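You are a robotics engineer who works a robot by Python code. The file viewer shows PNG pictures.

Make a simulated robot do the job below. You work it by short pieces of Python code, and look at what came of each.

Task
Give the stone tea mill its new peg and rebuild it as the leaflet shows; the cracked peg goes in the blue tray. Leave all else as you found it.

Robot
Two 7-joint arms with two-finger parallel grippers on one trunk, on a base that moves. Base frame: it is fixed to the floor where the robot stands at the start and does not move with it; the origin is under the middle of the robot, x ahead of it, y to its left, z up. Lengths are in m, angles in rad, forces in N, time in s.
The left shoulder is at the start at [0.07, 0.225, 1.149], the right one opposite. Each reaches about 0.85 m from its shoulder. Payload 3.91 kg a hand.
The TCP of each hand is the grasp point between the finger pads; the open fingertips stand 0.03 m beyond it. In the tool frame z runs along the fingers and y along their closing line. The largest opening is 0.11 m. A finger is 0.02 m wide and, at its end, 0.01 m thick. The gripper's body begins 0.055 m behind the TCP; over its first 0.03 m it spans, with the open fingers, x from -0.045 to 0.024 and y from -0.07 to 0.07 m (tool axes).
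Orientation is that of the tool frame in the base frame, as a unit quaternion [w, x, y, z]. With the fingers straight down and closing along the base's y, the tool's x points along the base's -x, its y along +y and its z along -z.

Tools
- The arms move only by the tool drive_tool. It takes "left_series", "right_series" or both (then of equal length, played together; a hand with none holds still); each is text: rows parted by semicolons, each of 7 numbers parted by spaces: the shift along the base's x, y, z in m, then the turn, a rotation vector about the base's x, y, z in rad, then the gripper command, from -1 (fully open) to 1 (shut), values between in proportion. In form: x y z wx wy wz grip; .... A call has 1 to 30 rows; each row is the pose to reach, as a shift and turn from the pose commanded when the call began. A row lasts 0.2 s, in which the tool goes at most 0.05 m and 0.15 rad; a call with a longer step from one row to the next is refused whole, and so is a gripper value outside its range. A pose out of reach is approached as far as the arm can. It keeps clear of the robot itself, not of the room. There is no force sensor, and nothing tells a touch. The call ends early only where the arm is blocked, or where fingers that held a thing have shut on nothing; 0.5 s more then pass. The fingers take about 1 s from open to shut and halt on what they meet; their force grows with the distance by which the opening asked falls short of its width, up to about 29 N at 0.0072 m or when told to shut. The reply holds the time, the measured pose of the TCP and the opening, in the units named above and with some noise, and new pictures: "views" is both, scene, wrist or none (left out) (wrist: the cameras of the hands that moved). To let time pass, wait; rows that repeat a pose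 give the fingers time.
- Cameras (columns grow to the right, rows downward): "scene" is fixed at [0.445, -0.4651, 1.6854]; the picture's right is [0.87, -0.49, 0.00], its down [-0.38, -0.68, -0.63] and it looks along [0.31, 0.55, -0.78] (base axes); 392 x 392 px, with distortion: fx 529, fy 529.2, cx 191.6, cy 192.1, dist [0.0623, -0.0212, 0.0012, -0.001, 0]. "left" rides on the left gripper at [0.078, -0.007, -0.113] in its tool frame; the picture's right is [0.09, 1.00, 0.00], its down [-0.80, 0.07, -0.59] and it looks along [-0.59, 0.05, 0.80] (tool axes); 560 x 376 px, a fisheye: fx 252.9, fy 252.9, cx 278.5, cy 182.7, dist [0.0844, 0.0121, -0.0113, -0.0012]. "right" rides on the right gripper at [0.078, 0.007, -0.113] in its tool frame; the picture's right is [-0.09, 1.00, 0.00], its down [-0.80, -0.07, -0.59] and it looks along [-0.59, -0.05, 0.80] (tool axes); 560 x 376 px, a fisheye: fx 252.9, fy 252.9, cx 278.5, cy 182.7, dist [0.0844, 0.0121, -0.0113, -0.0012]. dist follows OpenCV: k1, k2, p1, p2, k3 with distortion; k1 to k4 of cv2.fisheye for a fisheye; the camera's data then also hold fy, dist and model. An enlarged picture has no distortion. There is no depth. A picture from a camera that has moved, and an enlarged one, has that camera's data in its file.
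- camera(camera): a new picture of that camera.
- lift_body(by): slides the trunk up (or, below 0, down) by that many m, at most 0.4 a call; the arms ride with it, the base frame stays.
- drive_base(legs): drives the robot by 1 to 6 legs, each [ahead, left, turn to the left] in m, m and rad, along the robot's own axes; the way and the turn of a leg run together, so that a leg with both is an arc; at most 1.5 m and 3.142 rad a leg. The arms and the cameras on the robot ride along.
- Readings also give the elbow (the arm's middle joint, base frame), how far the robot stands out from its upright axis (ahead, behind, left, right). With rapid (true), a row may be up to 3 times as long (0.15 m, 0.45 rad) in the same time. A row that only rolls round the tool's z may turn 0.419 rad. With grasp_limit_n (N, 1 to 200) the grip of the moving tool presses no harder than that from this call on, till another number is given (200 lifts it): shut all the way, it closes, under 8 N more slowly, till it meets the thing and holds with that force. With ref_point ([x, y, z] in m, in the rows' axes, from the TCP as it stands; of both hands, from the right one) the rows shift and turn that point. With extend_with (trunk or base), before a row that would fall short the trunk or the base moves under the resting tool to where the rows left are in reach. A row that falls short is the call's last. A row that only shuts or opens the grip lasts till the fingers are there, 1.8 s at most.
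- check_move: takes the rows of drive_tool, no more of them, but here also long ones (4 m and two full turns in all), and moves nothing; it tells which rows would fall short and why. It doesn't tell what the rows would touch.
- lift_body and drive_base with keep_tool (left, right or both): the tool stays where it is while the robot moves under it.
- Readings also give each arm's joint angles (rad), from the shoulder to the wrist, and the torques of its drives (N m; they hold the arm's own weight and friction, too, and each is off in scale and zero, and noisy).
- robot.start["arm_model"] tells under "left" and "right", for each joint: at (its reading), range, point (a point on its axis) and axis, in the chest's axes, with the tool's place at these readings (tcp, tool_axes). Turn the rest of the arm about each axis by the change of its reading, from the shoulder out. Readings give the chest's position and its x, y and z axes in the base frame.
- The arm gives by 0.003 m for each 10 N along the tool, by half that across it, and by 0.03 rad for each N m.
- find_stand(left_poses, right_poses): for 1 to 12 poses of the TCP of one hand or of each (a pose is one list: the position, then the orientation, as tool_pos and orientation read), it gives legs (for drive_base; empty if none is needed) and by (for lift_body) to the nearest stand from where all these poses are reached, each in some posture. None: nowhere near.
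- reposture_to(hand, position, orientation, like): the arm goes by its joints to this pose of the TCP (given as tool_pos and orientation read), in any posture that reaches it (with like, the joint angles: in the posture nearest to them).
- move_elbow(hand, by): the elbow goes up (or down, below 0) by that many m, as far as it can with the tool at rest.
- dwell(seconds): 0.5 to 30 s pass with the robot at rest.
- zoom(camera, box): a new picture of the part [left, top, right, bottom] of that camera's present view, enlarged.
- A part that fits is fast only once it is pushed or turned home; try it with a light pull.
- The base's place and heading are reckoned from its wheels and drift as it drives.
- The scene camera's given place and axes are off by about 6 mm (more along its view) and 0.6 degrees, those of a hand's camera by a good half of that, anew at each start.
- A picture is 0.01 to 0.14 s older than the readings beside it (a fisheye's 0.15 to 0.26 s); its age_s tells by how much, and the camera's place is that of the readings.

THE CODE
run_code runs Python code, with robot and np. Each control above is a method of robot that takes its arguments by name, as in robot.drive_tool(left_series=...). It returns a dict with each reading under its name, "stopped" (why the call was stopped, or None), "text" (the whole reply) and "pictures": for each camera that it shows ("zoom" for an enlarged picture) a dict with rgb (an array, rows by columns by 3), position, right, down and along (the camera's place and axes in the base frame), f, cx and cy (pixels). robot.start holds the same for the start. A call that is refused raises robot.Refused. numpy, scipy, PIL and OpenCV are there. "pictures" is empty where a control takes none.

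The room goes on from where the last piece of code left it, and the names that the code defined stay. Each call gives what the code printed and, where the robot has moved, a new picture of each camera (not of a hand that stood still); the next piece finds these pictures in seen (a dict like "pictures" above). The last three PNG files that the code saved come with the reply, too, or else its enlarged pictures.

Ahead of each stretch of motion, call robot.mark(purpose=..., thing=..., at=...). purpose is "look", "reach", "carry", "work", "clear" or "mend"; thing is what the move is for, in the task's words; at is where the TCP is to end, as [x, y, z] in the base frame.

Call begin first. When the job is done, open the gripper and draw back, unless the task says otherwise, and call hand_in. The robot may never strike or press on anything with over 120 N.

Request:
begin()

```text
The code runs in /workdir/runs/start0.
t: 0.0
left_tool_pos: [0.5695, 0.1512, 1.101]
left_orientation: [0.0, 0.001, 1.0, 0.0]
left_finger_gap: 0.1099
left_joint angles: [2.34, 0.213, -2.274, 1.183, -1.461, 0.866, 2.313]
left_joint torques: [17.63, -0.22, 5.22, -7.07, 0.08, -0.06, 0.18]
left_elbow: [0.2885, 0.2744, 1.3467]
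right_tool_pos: [0.3769, -0.2351, 1.1279]
right_orientation: [0.0, 0.0, 1.0, 0.0]
right_finger_gap: 0.11
right_joint angles: [-0.126, 2.471, 0.653, 2.086, -1.319, 0.944, 2.592]
right_joint torques: [7.75, 4.02, 4.85, -5.98, -0.05, 0.0, -0.05]
right_elbow: [0.1169, -0.4038, 1.3851]
trunk travel left (down, up): [-0.644, 0.296]
robot x, y, heading: [-0.0024, -0.0032, -0.004]
stands out: [0.621, 0.265, 0.353, 0.48]
chest position: [0.0044, -0.001, 1.1496]
chest axes: [[1.0, 0.0, -0.0038], [0.0, 1.0, 0.0006], [0.0038, -0.0006, 1.0]]
at 0 s; pictures: scene, right, left
```

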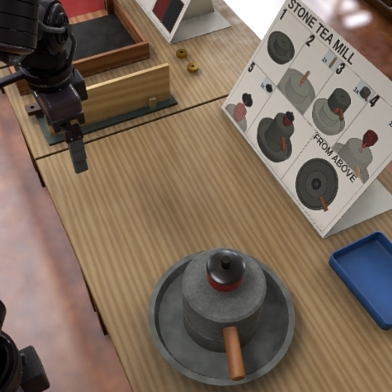

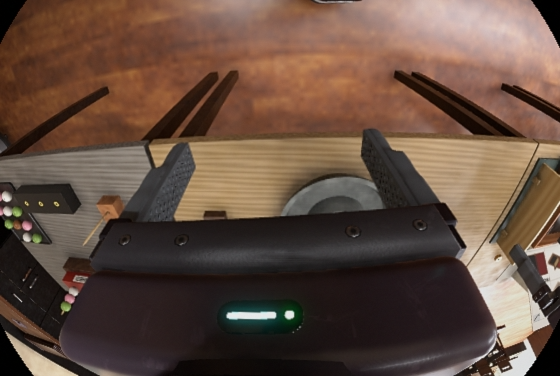

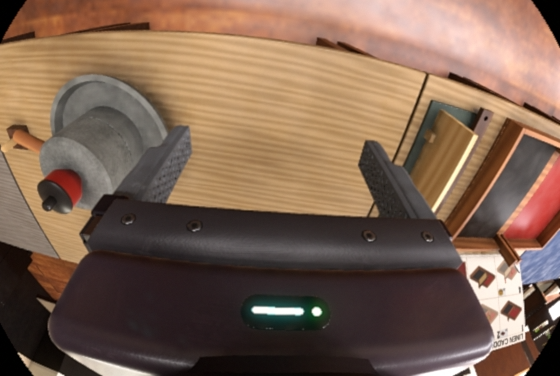

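```python
from PIL import Image
import cv2
def save(p,name,scale=1):
    im=Image.fromarray(p['rgb'] if isinstance(p,dict) else p)
    if scale!=1: im=im.resize((int(im.width*scale),int(im.height*scale)),Image.LANCZOS)
    im.save(name)
print(robot.start.keys())
r=robot.zoom(camera='scene',box=[215,0,392,177]); print(r['text']); z=r['pictures']['zoom']; print(z['rgb'].shape, {k:v for k,v in z.items() if k!='rgb'})
save(z,'a.png',2)
r=robot.zoom(camera='scene',box=[215,70,392,247]); save(r['pictures']['zoom'],'b.png',2)
r=robot.zoom(camera='scene',box=[140,232,300,392]); save(r['pictures']['zoom'],'c.png',2)
```

```text
dict_keys(['stopped', 'text', 't', 'left_tool_pos', 'left_orientation', 'left_finger_gap', 'left_joint angles', 'left_joint torques', 'left_elbow', 'right_tool_pos', 'right_orientation', 'right_finger_gap', 'right_joint angles', 'right_joint torques', 'right_elbow', 'trunk travel left (down, up)', 'robot x, y, heading', 'stands out', 'chest position', 'chest axes', 'pictures', 'arm_model'])
2.23 times; it has an f, cx and cy of its own
(392, 392, 3) {'position': array([ 0.445 , -0.4651,  1.6854]), 'right': array([ 0.8703, -0.4925,  0.    ]), 'down': array([-0.3832, -0.6771, -0.6282]), 'along': array([ 0.3094,  0.5467, -0.778 ]), 'f': 1180.2, 'cx': -52.0, 'cy': 425.6, 'age_s': 0.088}
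at 0 s; pictures: a.png, b.png, c.png
```

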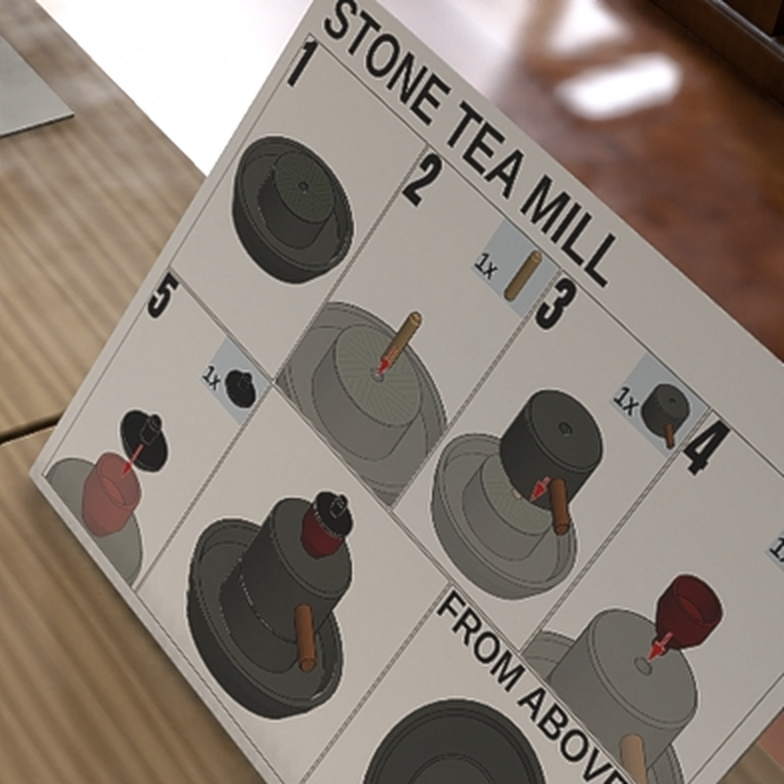

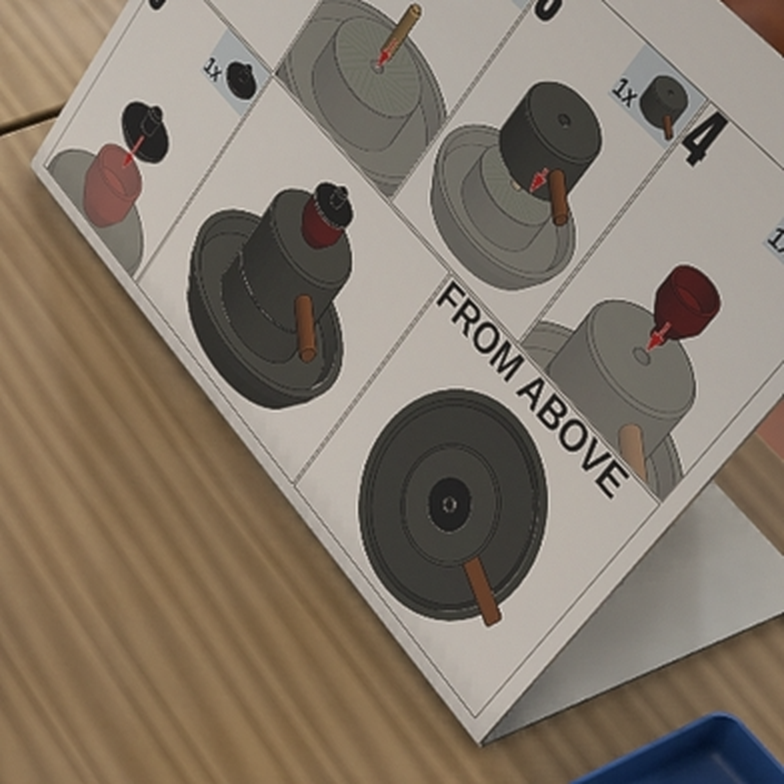

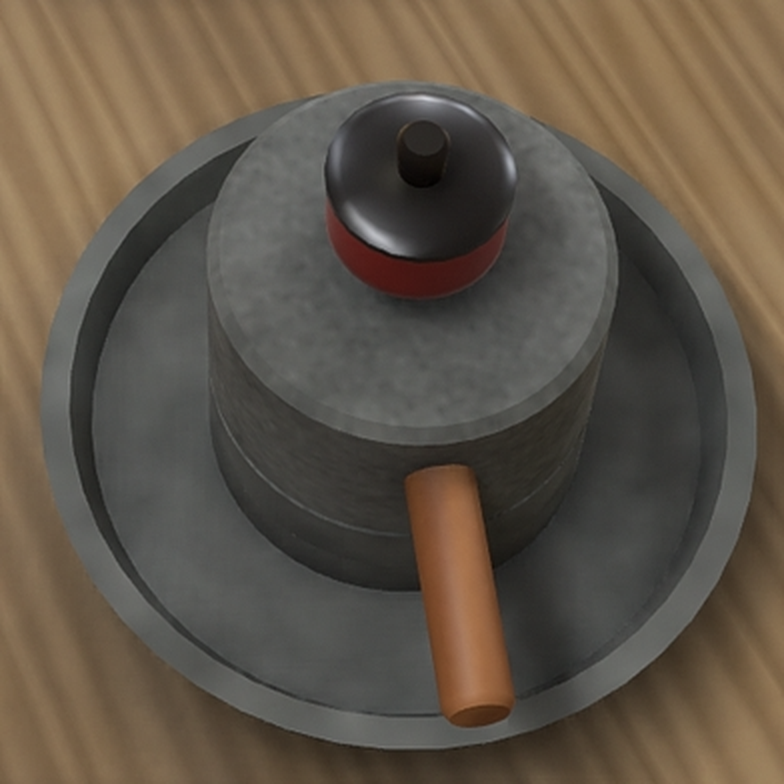

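```python
S=robot.start['pictures']
for k,p in S.items(): print(k,{a:b for a,b in p.items() if a!='rgb'})
r=robot.camera(camera='scene'); save(r['pictures']['scene'],'a.png',2.5)
r=robot.camera(camera='left'); save(r['pictures']['left'],'b.png',2.5)
r=robot.camera(camera='right'); save(r['pictures']['right'],'c.png',2.5)
print(robot.start['arm_model'])
```

```text
scene {'position': array([ 0.445 , -0.4651,  1.6854]), 'right': array([ 0.8703, -0.4925,  0.    ]), 'down': array([-0.3832, -0.6771, -0.6282]), 'along': array([ 0.3094,  0.5467, -0.778 ]), 'f': 529.0, 'cx': 191.6, 'cy': 192.1, 'fy': 529.2, 'dist': array([ 0.0623, -0.0212,  0.0012, -0.001 ,  0.    ]), 'model': 'radial', 'age_s': 0.088}
right {'position': array([ 0.2978, -0.2272,  1.2403]), 'right': array([0.0897, 0.9959, 0.0011]), 'down': array([ 0.8008, -0.0728,  0.5944]), 'along': array([ 0.5921, -0.0524, -0.8042]), 'f': 252.9, 'cx': 278.5, 'cy': 182.7, 'fy': 252.9, 'dist': array([ 0.0844,  0.0121, -0.0113, -0.0012]), 'model': 'fisheye', 'age_s': 0.225}
left {'position': array([0.4905, 0.1442, 1.2132]), 'right': array([-8.620e-02,  9.962e-01,  7.000e-04]), 'down': array([0.8015, 0.069 , 0.594 ]), 'along': array([ 0.5917,  0.0518, -0.8045]), 'f': 252.9, 'cx': 278.5, 'cy': 182.7, 'fy': 252.9, 'dist': array([ 0.0844,  0.0121, -0.0113, -0.0012]), 'model': 'fisheye', 'age_s': 0.241}
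{'left': {'at': [2.34066, 0.21345, -2.27416, 1.18316, -1.46067, 0.86551, 2.31256], 'range': [[-1.15192, 2.96706], [-0.40143, 2.56563], [-2.56563, 2.56563], [0.03491, 2.51327], [-1.46608, 1.46608], [-2.00713, 2.00713], [-3.00197, 3.00197]], 'point': [[0.0656, 0.1557, 0.0003], [0.0656, 0.2257, 0.0003], [0.1286, 0.2448, 0.0618], [0.2867, 0.2745, 0.1981], [0.5204, 0.1102, 0.1948], [0.5594, 0.1522, 0.1464], [0.5598, 0.1522, 0.0914]], 'axis': [[0.0, -1.0, 0.0006], [-0.6987, 0.0004, 0.7154], [-0.6992, -0.2122, -0.6827], [0.4349, 0.6317, -0.6417], [-0.4328, -0.4783, -0.7642], [-0.7371, 0.6757, -0.0055], [-0.0069, 0.0006, 1.0]], 'slides': [False, False, False, False, False, False, False], 'tcp': [0.5607, 0.1521, -0.0436], 'tool_axes': [[-1.0, 0.0003, -0.0069], [0.0003, 1.0, -0.0006], [0.0069, -0.0006, -1.0]]}, 'right': {'at': [-0.12601, 2.47139, 0.65206, 2.08549, -1.32017, 0.94387, 2.59094], 'range': [[-1.15192, 2.96706], [-0.40143, 2.56563], [-2.56563, 2.56563], [0.03491, 2.51327], [-1.46608, 1.46608], [-2.00713, 2.00713], [-3.00197, 3.00197]], 'point': [[0.0656, -0.1543, 0.0005], [0.0656, -0.2243, 0.0006], [0.0742, -0.2802, 0.0706], [0.111, -0.401, 0.2396], [0.3146, -0.202, 0.2154], [0.3666, -0.2339, 0.1718], [0.367, -0.234, 0.1168]], 'axis': [[0.0, -1.0, 0.0006], [-0.9926, 0.0001, 0.1218], [0.0955, -0.6207, 0.7782], [-0.5421, 0.6232, 0.5636], [0.4941, -0.3061, 0.8137], [0.524, 0.8517, 0.0023], [0.0069, -0.0016, -1.0]], 'slides': [False, False, False, False, False, False, False], 'tcp': [0.3679, -0.2342, -0.0182], 'tool_axes': [[-1.0, 0.0009, -0.0069], [0.0009, 1.0, -0.0015], [0.0069, -0.0016, -1.0]]}}
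at 0 s; pictures: a.png, b.png, c.png
```

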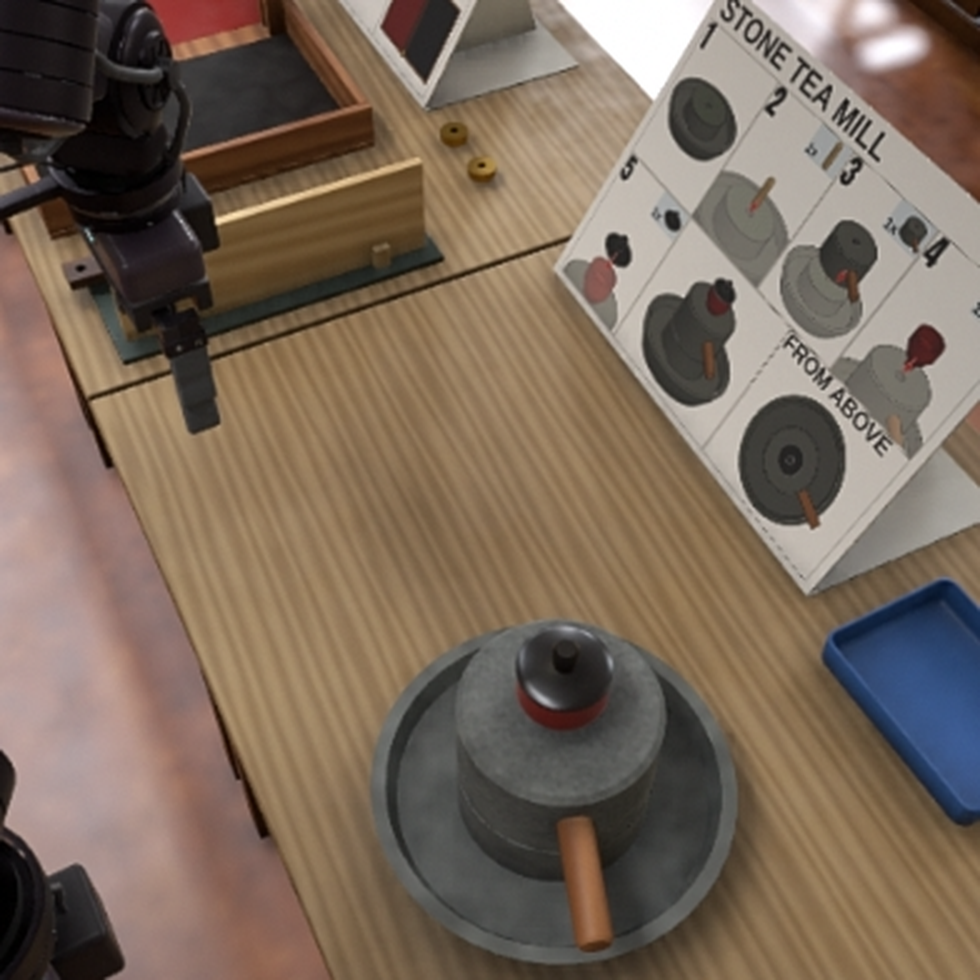

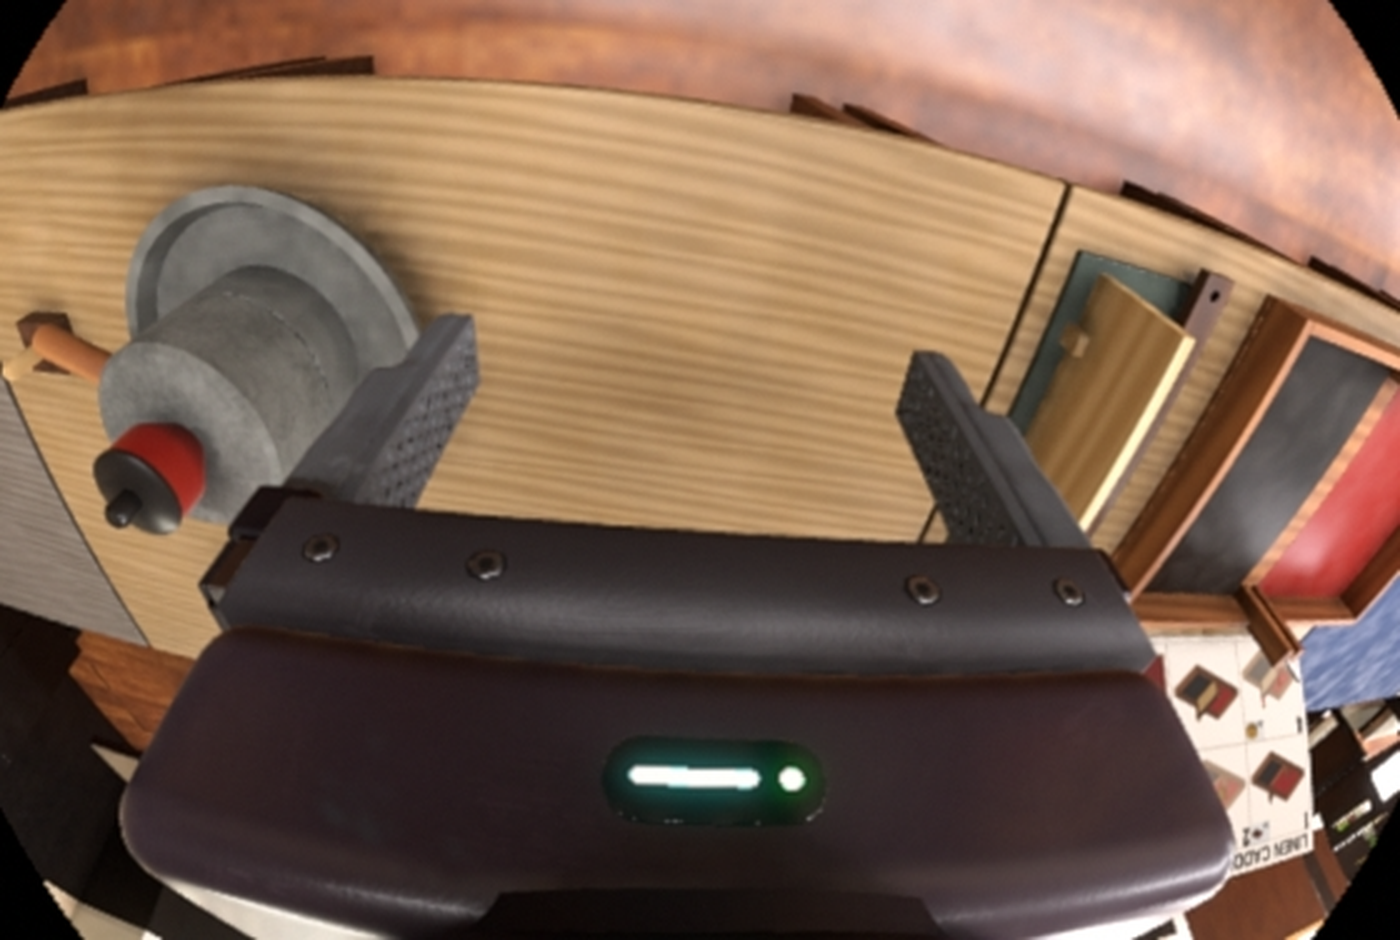

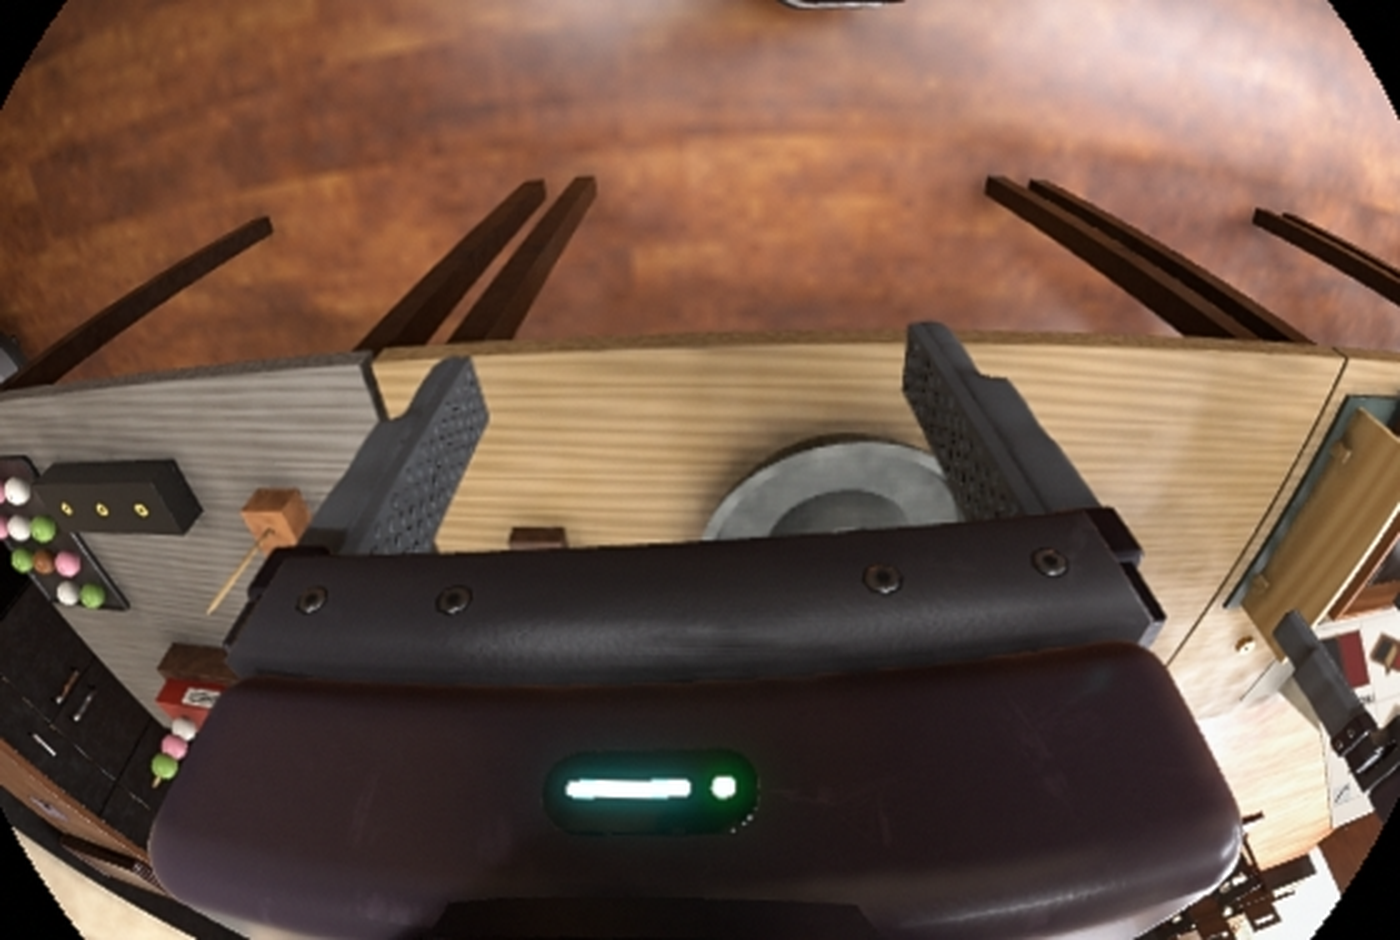

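```python
r=robot.zoom(camera='left',box=[0,100,80,180]); ZL1=r['pictures']['zoom']; save(ZL1,'a.png',2); print(r['text'],ZL1['rgb'].shape,{k:v for k,v in ZL1.items() if k!='rgb'})
r=robot.zoom(camera='left',box=[10,60,190,230]); ZL2=r['pictures']['zoom']; save(ZL2,'b.png',2); print(r['text'],ZL2['rgb'].shape,{k:v for k,v in ZL2.items() if k!='rgb'})
r=robot.zoom(camera='right',box=[170,120,400,240]); ZR1=r['pictures']['zoom']; save(ZR1,'c.png',2); print(r['text'],ZR1['rgb'].shape,{k:v for k,v in ZR1.items() if k!='rgb'})
```

```text
2.94 times; it has an f, cx and cy of its own (560, 560, 3) {'position': array([0.4905, 0.1442, 1.2132]), 'right': array([-8.620e-02,  9.962e-01,  7.000e-04]), 'down': array([0.8015, 0.069 , 0.594 ]), 'along': array([ 0.5917,  0.0518, -0.8045]), 'f': 743.3, 'cx': 1250.0, 'cy': 470.2, 'age_s': 0.241}
1.72 times; it has an f, cx and cy of its own (560, 560, 3) {'position': array([0.4905, 0.1442, 1.2132]), 'right': array([-8.620e-02,  9.962e-01,  7.000e-04]), 'down': array([0.8015, 0.069 , 0.594 ]), 'along': array([ 0.5917,  0.0518, -0.8045]), 'f': 433.9, 'cx': 717.3, 'cy': 385.6, 'age_s': 0.241}
2.27 times; it has an f, cx and cy of its own (560, 560, 3) {'position': array([ 0.2978, -0.2272,  1.2403]), 'right': array([0.0897, 0.9959, 0.0011]), 'down': array([ 0.8008, -0.0728,  0.5944]), 'along': array([ 0.5921, -0.0524, -0.8042]), 'f': 574.4, 'cx': 262.2, 'cy': 286.6, 'age_s': 0.225}
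at 0 s; pictures: a.png, b.png, c.png
```

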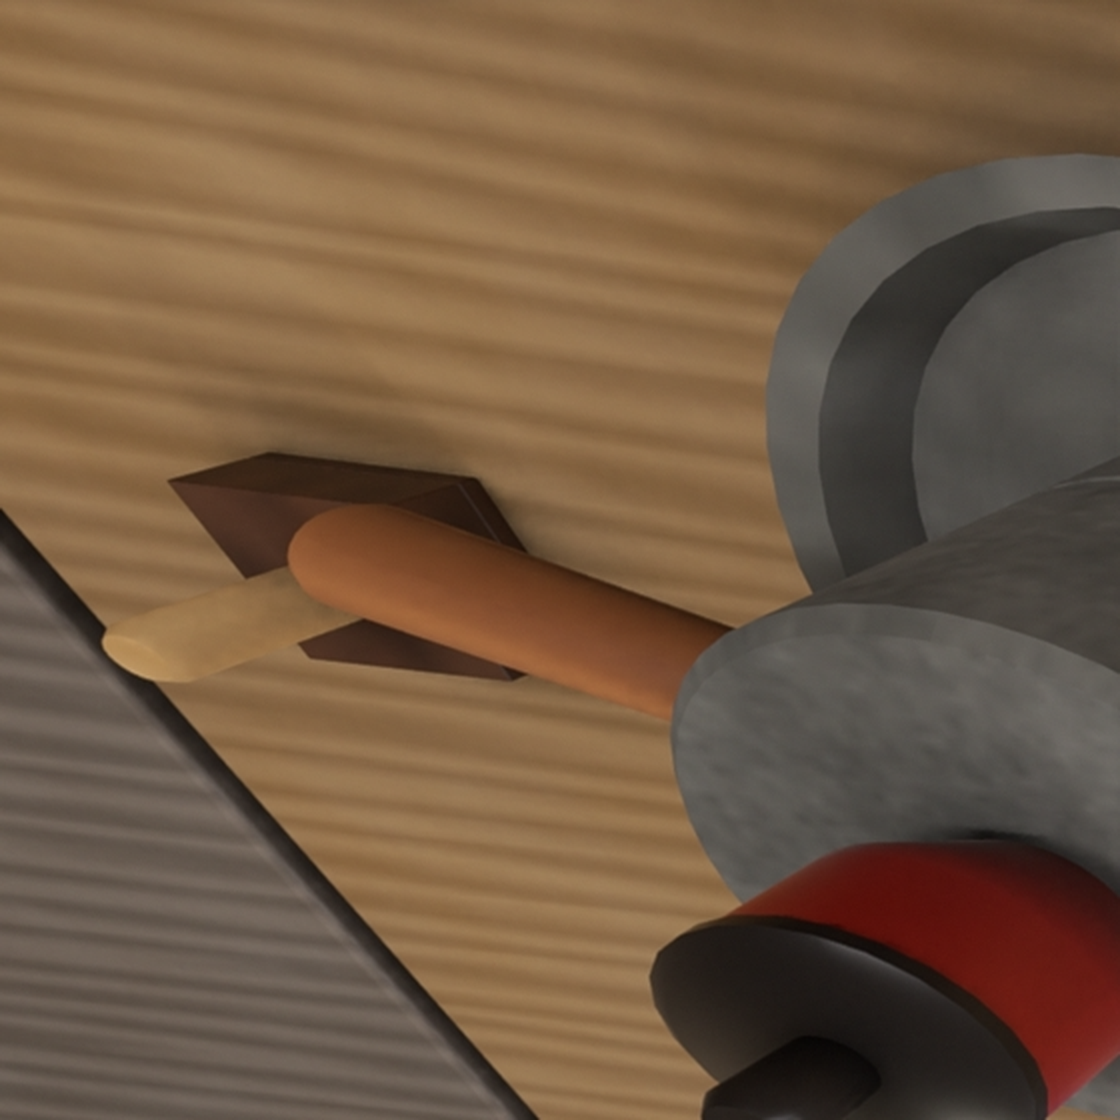

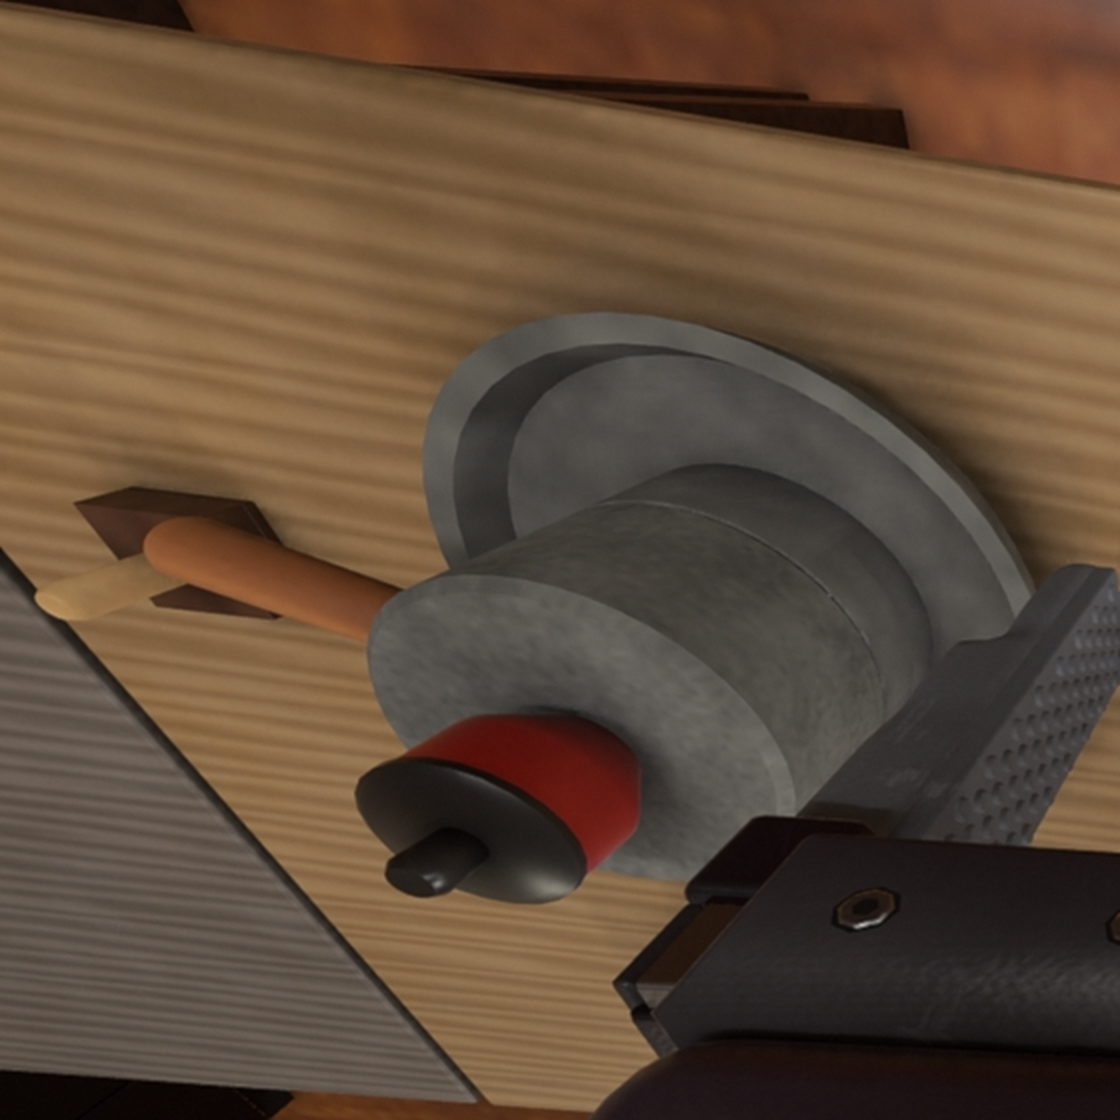

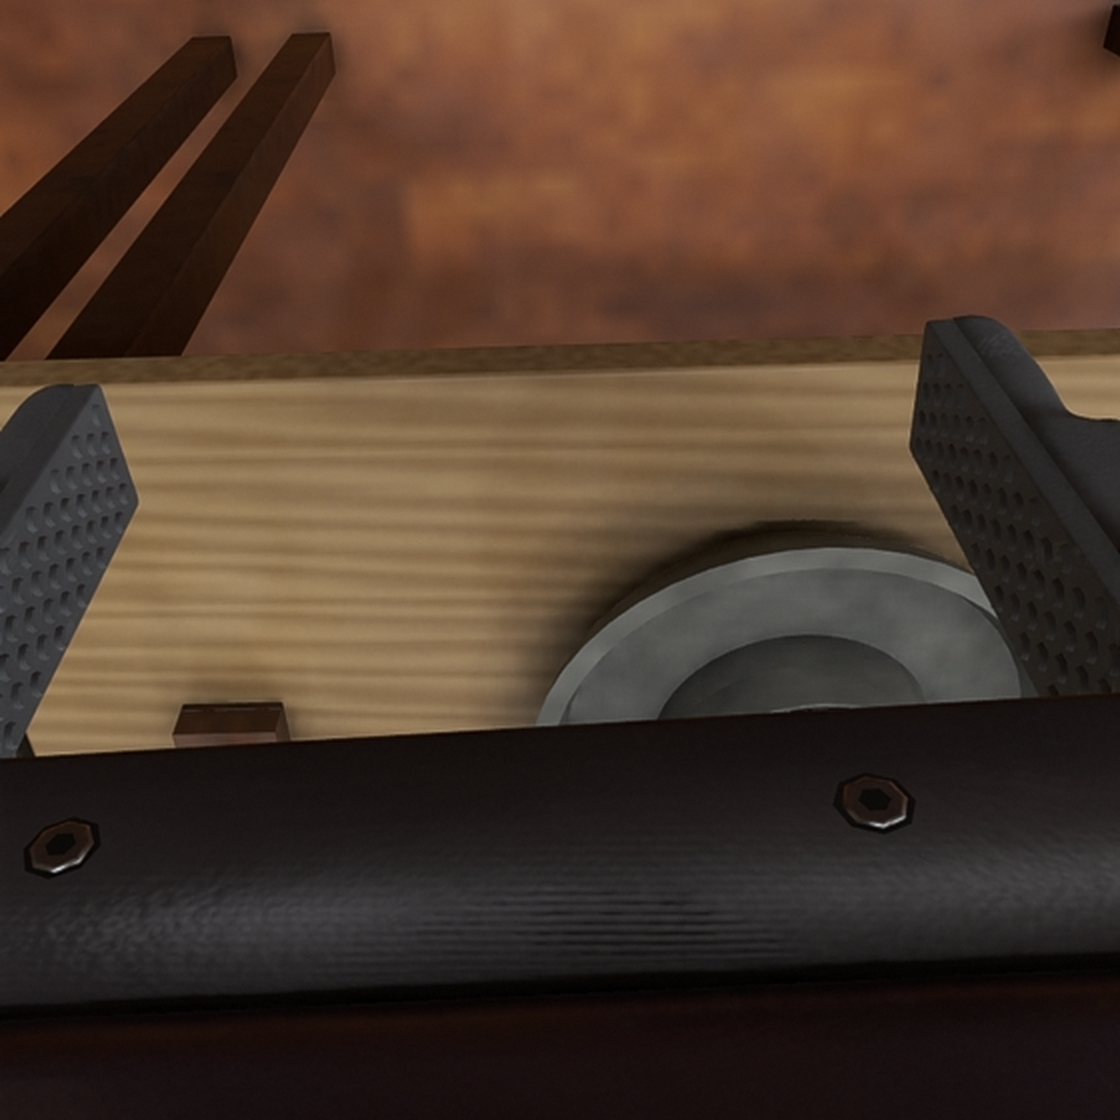

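```python
from scipy.optimize import least_squares
from scipy.spatial.transform import Rotation as Rot
def camR(p): return np.stack([p['right'],p['down'],p['along']],1).astype(float)
def Kof(p): return np.array([[p['f'],0,p['cx']],[0,p.get('fy',p['f']),p['cy']],[0,0,1.]])
def ray(p,u,v,s=1):
    u=(u+0.5)/s-0.5; v=(v+0.5)/s-0.5
    m=p.get('model')
    pt=np.array([[[u,v]]],float)
    if m=='fisheye': x,y=cv2.fisheye.undistortPoints(pt,Kof(p),np.array(p['dist'],float))[0,0]
    elif m=='radial': x,y=cv2.undistortPoints(pt,Kof(p),np.array(p['dist'],float))[0,0]
    else: x,y=(u-p['cx'])/p['f'],(v-p['cy'])/p['f']
    d=camR(p)@np.array([x,y,1.]); return np.array(p['position'],float),d/np.linalg.norm(d)
def proj(p,P,s=1):
    P=np.atleast_2d(np.array(P,float)); c=(P-p['position'])@camR(p)
    m=p.get('model')
    if m=='fisheye': uv=cv2.fisheye.distortPoints((c[:,:2]/c[:,2:])[None].copy(),Kof(p),np.array(p['dist'],float))[0]
    elif m=='radial': uv=cv2.projectPoints(c,np.zeros(3),np.zeros(3),Kof(p),np.array(p['dist'],float))[0][:,0]
    else: uv=c[:,:2]/c[:,2:]*p['f']+[p['cx'],p['cy']]
    return (uv+0.5)*s-0.5
def onz(p,u,v,z,s=1):
    o,d=ray(p,u,v,s); return o+d*(z-o[2])/d[2]
def tri(rays):
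    A=np.zeros((3,3));b=np.zeros(3)
    for o,d in rays:
        M=np.eye(3)-np.outer(d,d);A+=M;b+=M@o
    P=np.linalg.solve(A,b)
    return P,[float(np.linalg.norm(np.cross(P-o,d))) for o,d in rays]
np.set_printoptions(precision=4,suppress=True)
ZS=robot.zoom(camera='scene',box=[140,232,300,392])['pictures']['zoom']
print('knob',tri([ray(ZS,424,140,2),ray(ZL2,412,879,2)]))
def fitcirc(obs,x0,fix=None):
    def res(x):
        r=[]
        for p,pts,s in obs:
            for u,v in pts:
                P=onz(p,u,v,x[2],s); r.append(np.hypot(*(P[:2]-x[:2]))-x[3])
        if fix:
            for i,val in fix.items(): r.append(100*(x[i]-val))
        return r
    o=least_squares(res,x0); return o.x,np.abs(o.fun).max()
print('lid',fitcirc([(ZS,[(325,178),(518,178),(421,93),(421,260),(350,121),(492,120),(352,235),(490,236)],2),(ZL2,[(356,795),(400,759),(470,768),(550,815),(586,870),(540,903),(375,835)],2)],[.6,-.1,1,.03]))
print('stone top outer',fitcirc([(ZS,[(207,260),(619,265),(415,445),(270,392),(560,388)],2),(ZL2,[(440,577),(500,575),(600,598),(700,660),(770,740),(795,800)],2)],[.6,-.1,1,.06]))
print('rim outer',fitcirc([(ZS,[(40,410),(757,420),(400,749),(150,650),(650,655),(150,180),(660,192)],2),(ZL2,[(423,465),(470,355),(600,312),(700,325),(1020,590)],2),(ZR1,[(540,718),(620,612),(720,563),(830,546),(960,570)],2)],[.6,-.1,.9,.12]))
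print('seam',fitcirc([(ZS,[(213,402),(260,480),(330,522),(400,536),(520,508)],2),(ZL2,[(610,505),(660,502),(750,531),(830,592),(878,675)],2)],[.6,-.1,.9,.06]))
print('floor of dish',fitcirc([(ZS,[(225,485),(300,566),(400,591),(520,555),(570,500)],2),(ZL2,[(720,464),(800,484),(880,545),(932,640)],2),(ZR1,[(665,710),(720,655),(810,634),(890,657),(922,697)],2)],[.6,-.1,.9,.06]))
# table corner
print('table corner',tri([ray(S['scene'],90,399,2.5),ray(S['left'],1066,185,2.5),ray(S['right'],1345,360,2.5)]))
print('block corners',tri([ray(ZL1,270,453,2),ray(ZR1,183,705,2)]),tri([ray(ZL1,476,478,2),ray(ZR1,283,703,2)]),tri([ray(ZL1,168,481,2),ray(ZR1,174,735,2)]))
```

```text
knob (array([ 0.6893, -0.1368,  1.0284]), [0.0009824404874948776, 0.0009824404874947683])
lid (array([ 0.6895, -0.1371,  1.0086,  0.0293]), np.float64(0.0014823282819636033))
stone top outer (array([ 0.6887, -0.1366,  0.9616,  0.0648]), np.float64(0.0016728594939239144))
rim outer (array([ 0.6889, -0.1373,  0.8681,  0.1214]), np.float64(0.003120177857812545))
seam (array([-1353.2633,  -238.8557,     1.2498,  1374.6761]), np.float64(0.021447009430630715))
floor of dish (array([ 0.6895, -0.1378,  0.854 ,  0.0655]), np.float64(0.0030703277364469705))
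table corner (array([0.5379, 0.3821, 0.83  ]), [0.0025874560463007425, 0.0014420100181553107, 0.0032973893273258873])
block corners (array([ 0.6701, -0.4297,  0.822 ]), [0.0005796580340493199, 0.0005796580340494439]) (array([ 0.6725, -0.3799,  0.8226]), [0.0007813631720246317, 0.0007813631720246971]) (array([ 0.6698, -0.4287,  0.8437]), [0.00036939872598259896, 0.0003693987259825496])
at 0 s; pictures: 011_zoom.png
```

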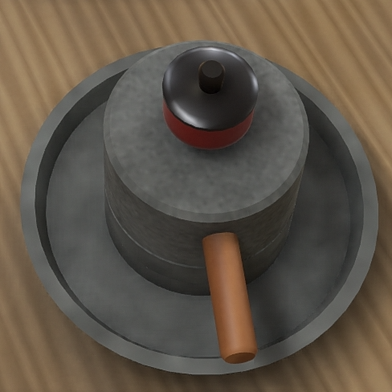

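```python
for n,b in zip('abc',[[278,48,343,113],[327,120,392,185],[220,72,285,137]]):
    save(robot.zoom(camera='scene',box=b)['pictures']['zoom'],n+'.png',2.5)
```

```text
at 0 s; pictures: a.png, b.png, c.png
```

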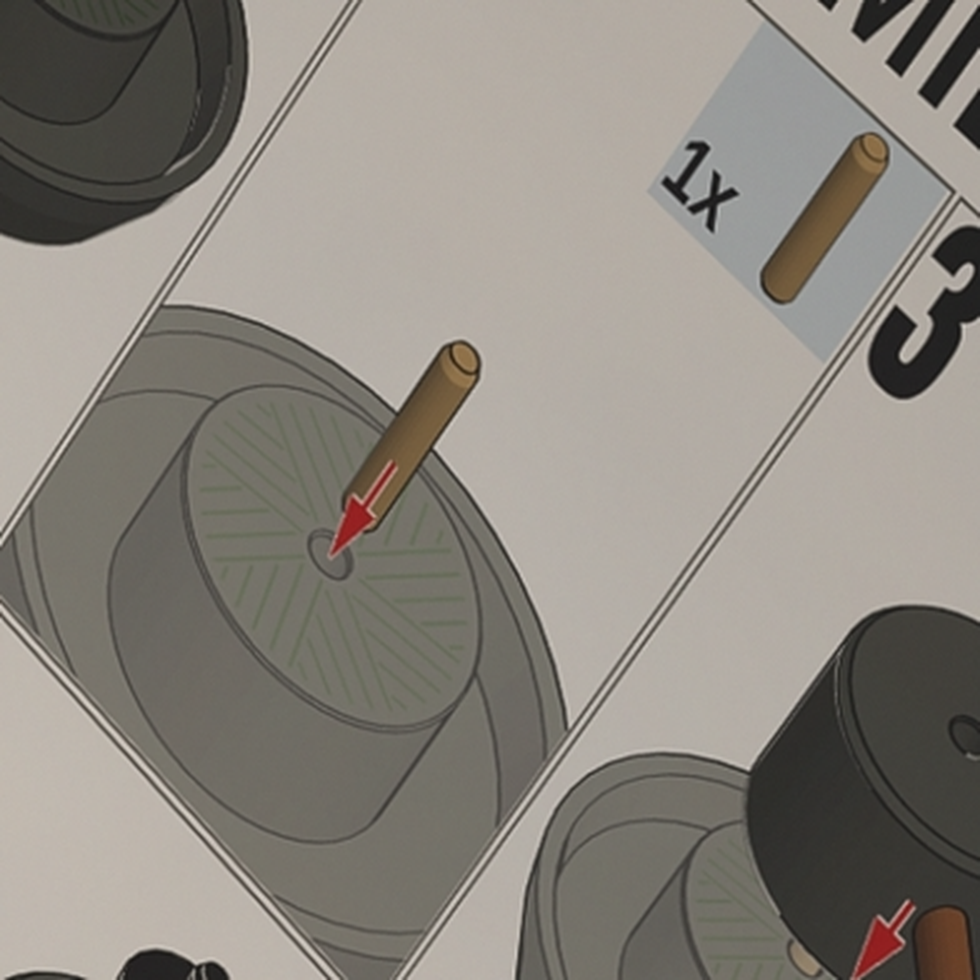

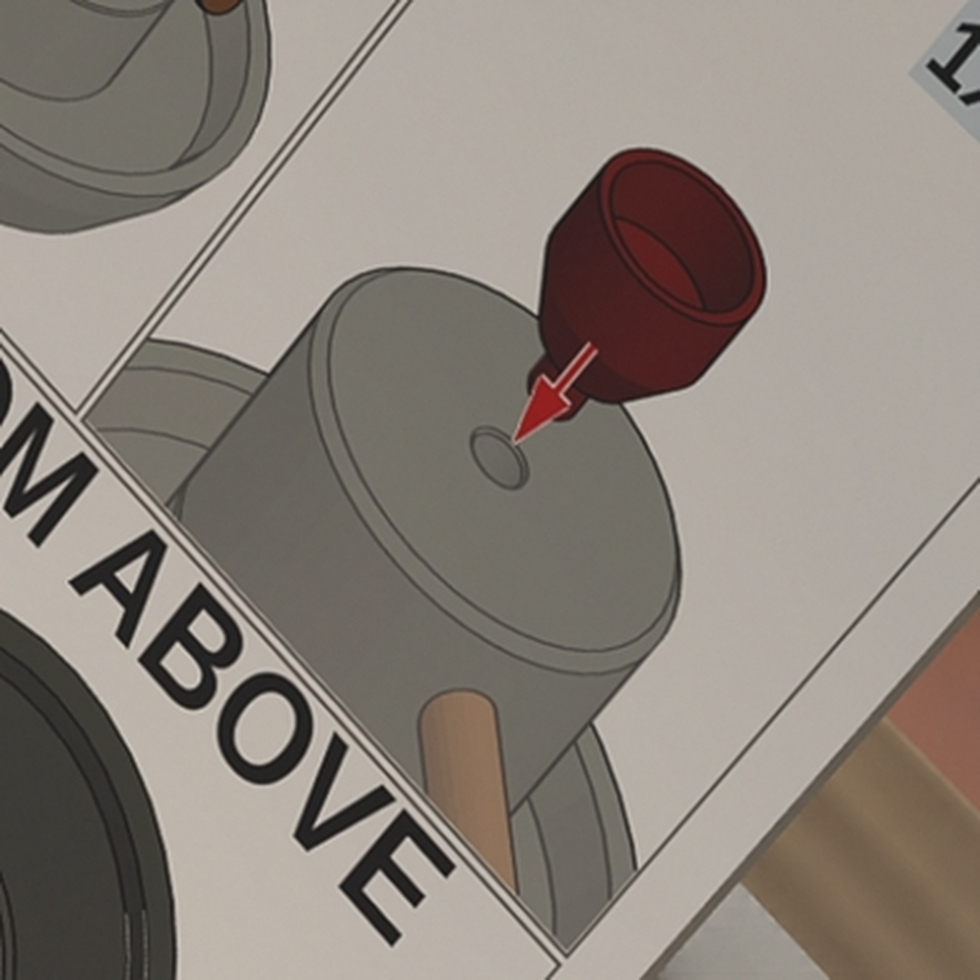

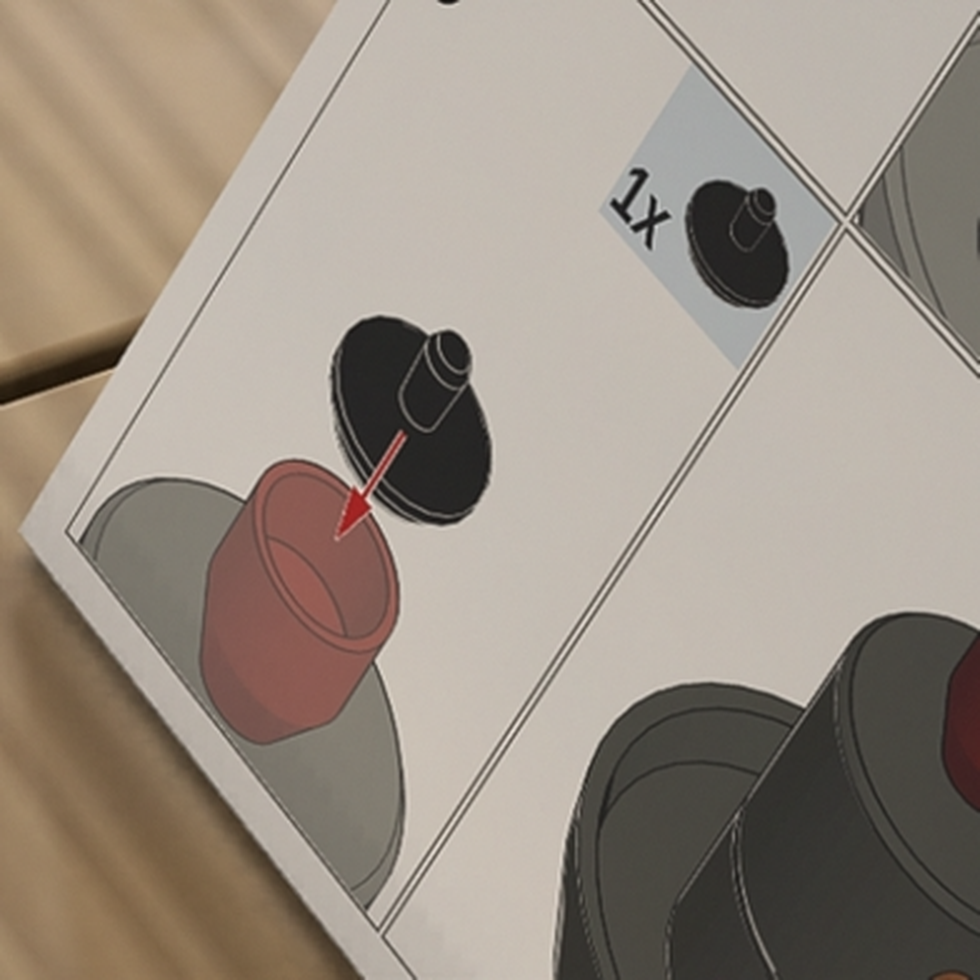

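```python
for n,b in zip('abc',[[308,78,373,143],[243,103,308,168],[284,152,349,217]]):
    save(robot.zoom(camera='scene',box=b)['pictures']['zoom'],n+'.png',2.5)
```

```text
at 0 s; pictures: a.png, b.png, c.png
```

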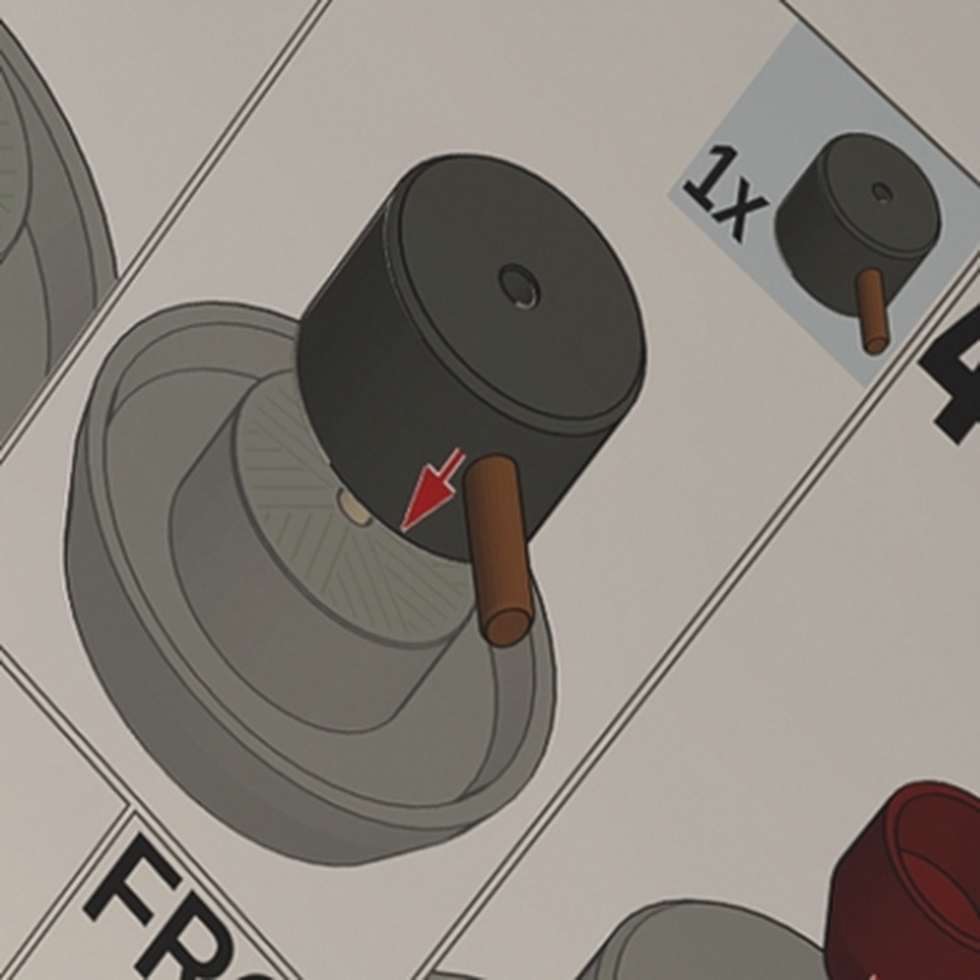

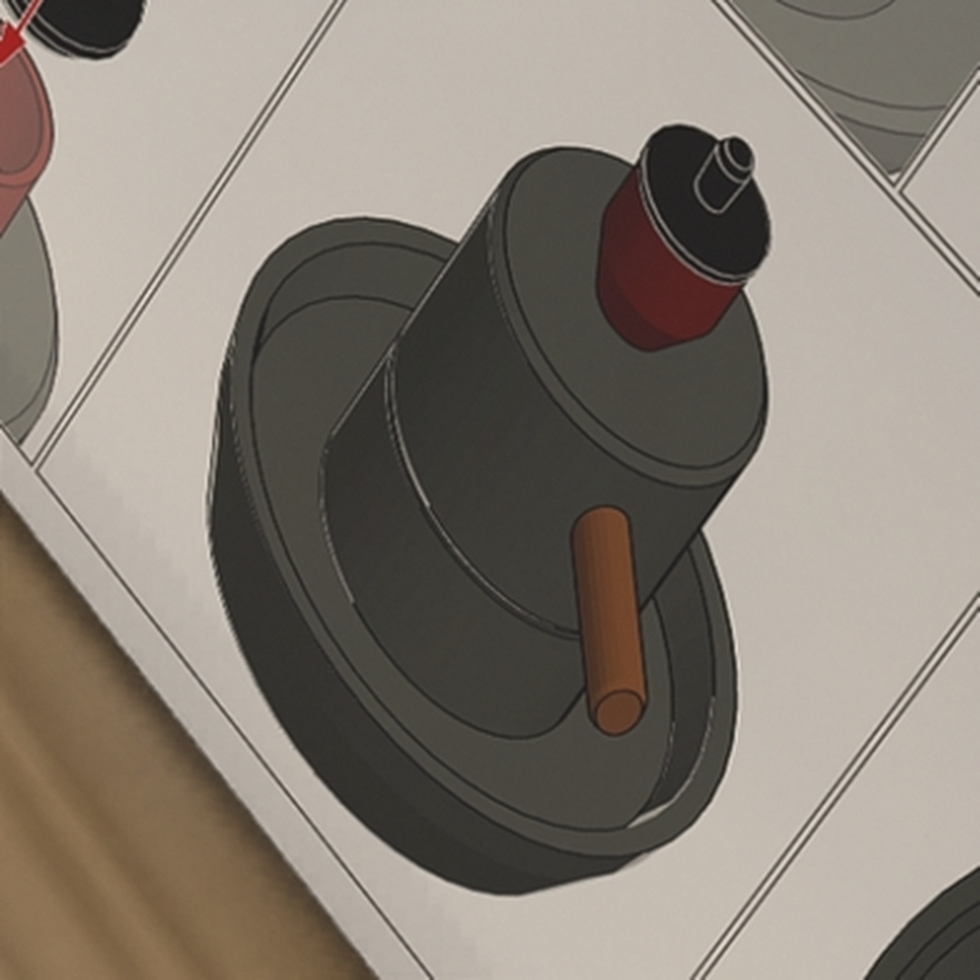

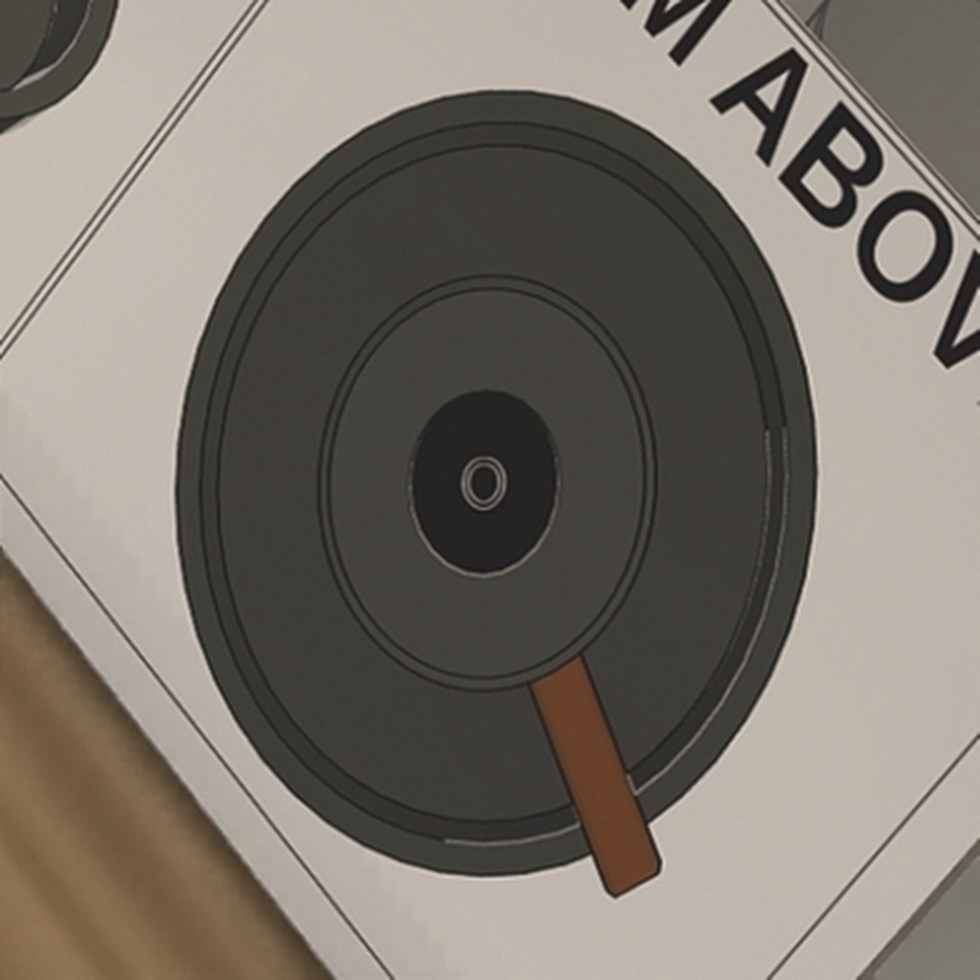

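```python
from PIL import ImageDraw
C=np.array([0.6891,-0.1370])
def zfit(p,pts,r,c=None,s=2,z0=0.9):
    c=C if c is None else c
    return [round(least_squares(lambda z:[np.hypot(*(onz(p,u,v,z[0],s)[:2]-c))-r],[z0]).x[0],4) for u,v in pts]
print('seam',zfit(ZS,[(260,480),(330,522),(400,536),(520,508)],0.065),zfit(ZL2,[(660,502),(750,531),(830,592),(878,675)],0.065))
# handle: silhouettes
def linedist(o,d,P,a):
    n=np.cross(d,a); return abs((P-o)@n)/np.linalg.norm(n)
obs=[(ZS,[(406,482),(422,590),(441,705),(476,475),(495,585),(514,698)]),(ZL1,[(450,520),(600,578),(720,624),(370,621),(520,671),(660,716)])]
def res(x):
    th,z,r,el=x; a=np.array([np.cos(th)*np.cos(el),np.sin(th)*np.cos(el),np.sin(el)]);P=np.array([*C,z])
    return [linedist(*ray(p,u,v,2),P,a)-r for p,pts in obs for u,v in pts]
o=least_squares(res,[-2,0.93,0.011,0]); print('handle',o.x,np.degrees(o.x[0]),o.fun)
o=least_squares(lambda x:res([*x,0]),[-2,0.93,0.011]); print('handle',o.x,np.degrees(o.x[0]),o.fun)
E=onz(ZS,478,715,o.x[1],2); print('end',E,np.hypot(*(E[:2]-C)))
TZ=0.825
for n,uv in dict(tray1=(823,650),tray2=(945,578),tray3=(962,815)).items(): print(n,onz(S['scene'],*uv,TZ+0.02,2.5))
for n,uv in dict(leaf1=(555,270),leaf2=(808,594),edge1=(90,399),edge2=(330,975),seam=(565,240)).items(): print(n,onz(S['scene'],*uv,TZ,2.5))
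print('block top', [onz(ZL1,*uv,0.8437,2) for uv in [(168,481),(310,657),(512,681)]])
for z in (0.88,0.89,0.9,0.91): print(z,onz(ZL1,130,655,z,2))
def circ(c,z,r,n=90):
    t=np.linspace(0,2*np.pi,n); return np.stack([c[0]+r*np.cos(t),c[1]+r*np.sin(t),np.full(n,z)],1)
def overlay(p,curves,name,s=2):
    im=Image.fromarray(p['rgb']); im=im.resize((int(im.width*s),int(im.height*s)),Image.LANCZOS); d=ImageDraw.Draw(im)
    for cu in curves:
        for u,v in proj(p,cu,s): d.ellipse([u-1,v-1,u+1,v+1],fill=(0,255,0))
    im.save(name)
cur=[circ(C,1.0284,0.005,12),circ(C,1.0086,0.029),circ(C,0.9616,0.065),circ(C,0.893,0.065),circ(C,0.982,0.028),circ(C,0.868,0.1214)]
overlay(ZS,cur,'a.png'); overlay(ZL2,cur,'b.png')
```

```text
seam [np.float64(0.8871), np.float64(0.8916), np.float64(0.8932), np.float64(0.8913)] [np.float64(0.8972), np.float64(0.8954), np.float64(0.8957), np.float64(0.8967)]
handle [-1.9815  0.9367  0.0109  0.002 ] -113.53412872344832 [-0.      0.     -0.0004 -0.0003 -0.0001 -0.0002  0.0007  0.0001 -0.0004
  0.0006  0.0003 -0.0003]
handle [-1.9815  0.9369  0.0109] -113.53092054129237 [-0.      0.     -0.0004 -0.0003 -0.0001 -0.0002  0.0007  0.0001 -0.0003
  0.0006  0.0003 -0.0004]
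end [ 0.6334 -0.264   0.9369] 0.1386611832715454
tray1 [ 0.9207 -0.1384  0.845 ]
tray2 [ 1.0426 -0.1331  0.845 ]
tray3 [ 0.9196 -0.2852  0.845 ]
leaf1 [0.978  0.3301 0.825 ]
leaf2 [ 0.9542 -0.0849  0.825 ]
edge1 [0.5359 0.3878 0.825 ]
edge2 [ 0.5049 -0.1656  0.825 ]
seam [1.0091 0.3621 0.825 ]
block top [array([ 0.6694, -0.4282,  0.8437]), array([ 0.7179, -0.4305,  0.8437]), array([ 0.7209, -0.3811,  0.8437])]
0.88 [ 0.6988 -0.4173  0.88  ]
0.89 [ 0.6925 -0.4004  0.89  ]
0.9 [ 0.6863 -0.3836  0.9   ]
0.91 [ 0.68   -0.3667  0.91  ]
at 0 s; pictures: a.png, b.png
```

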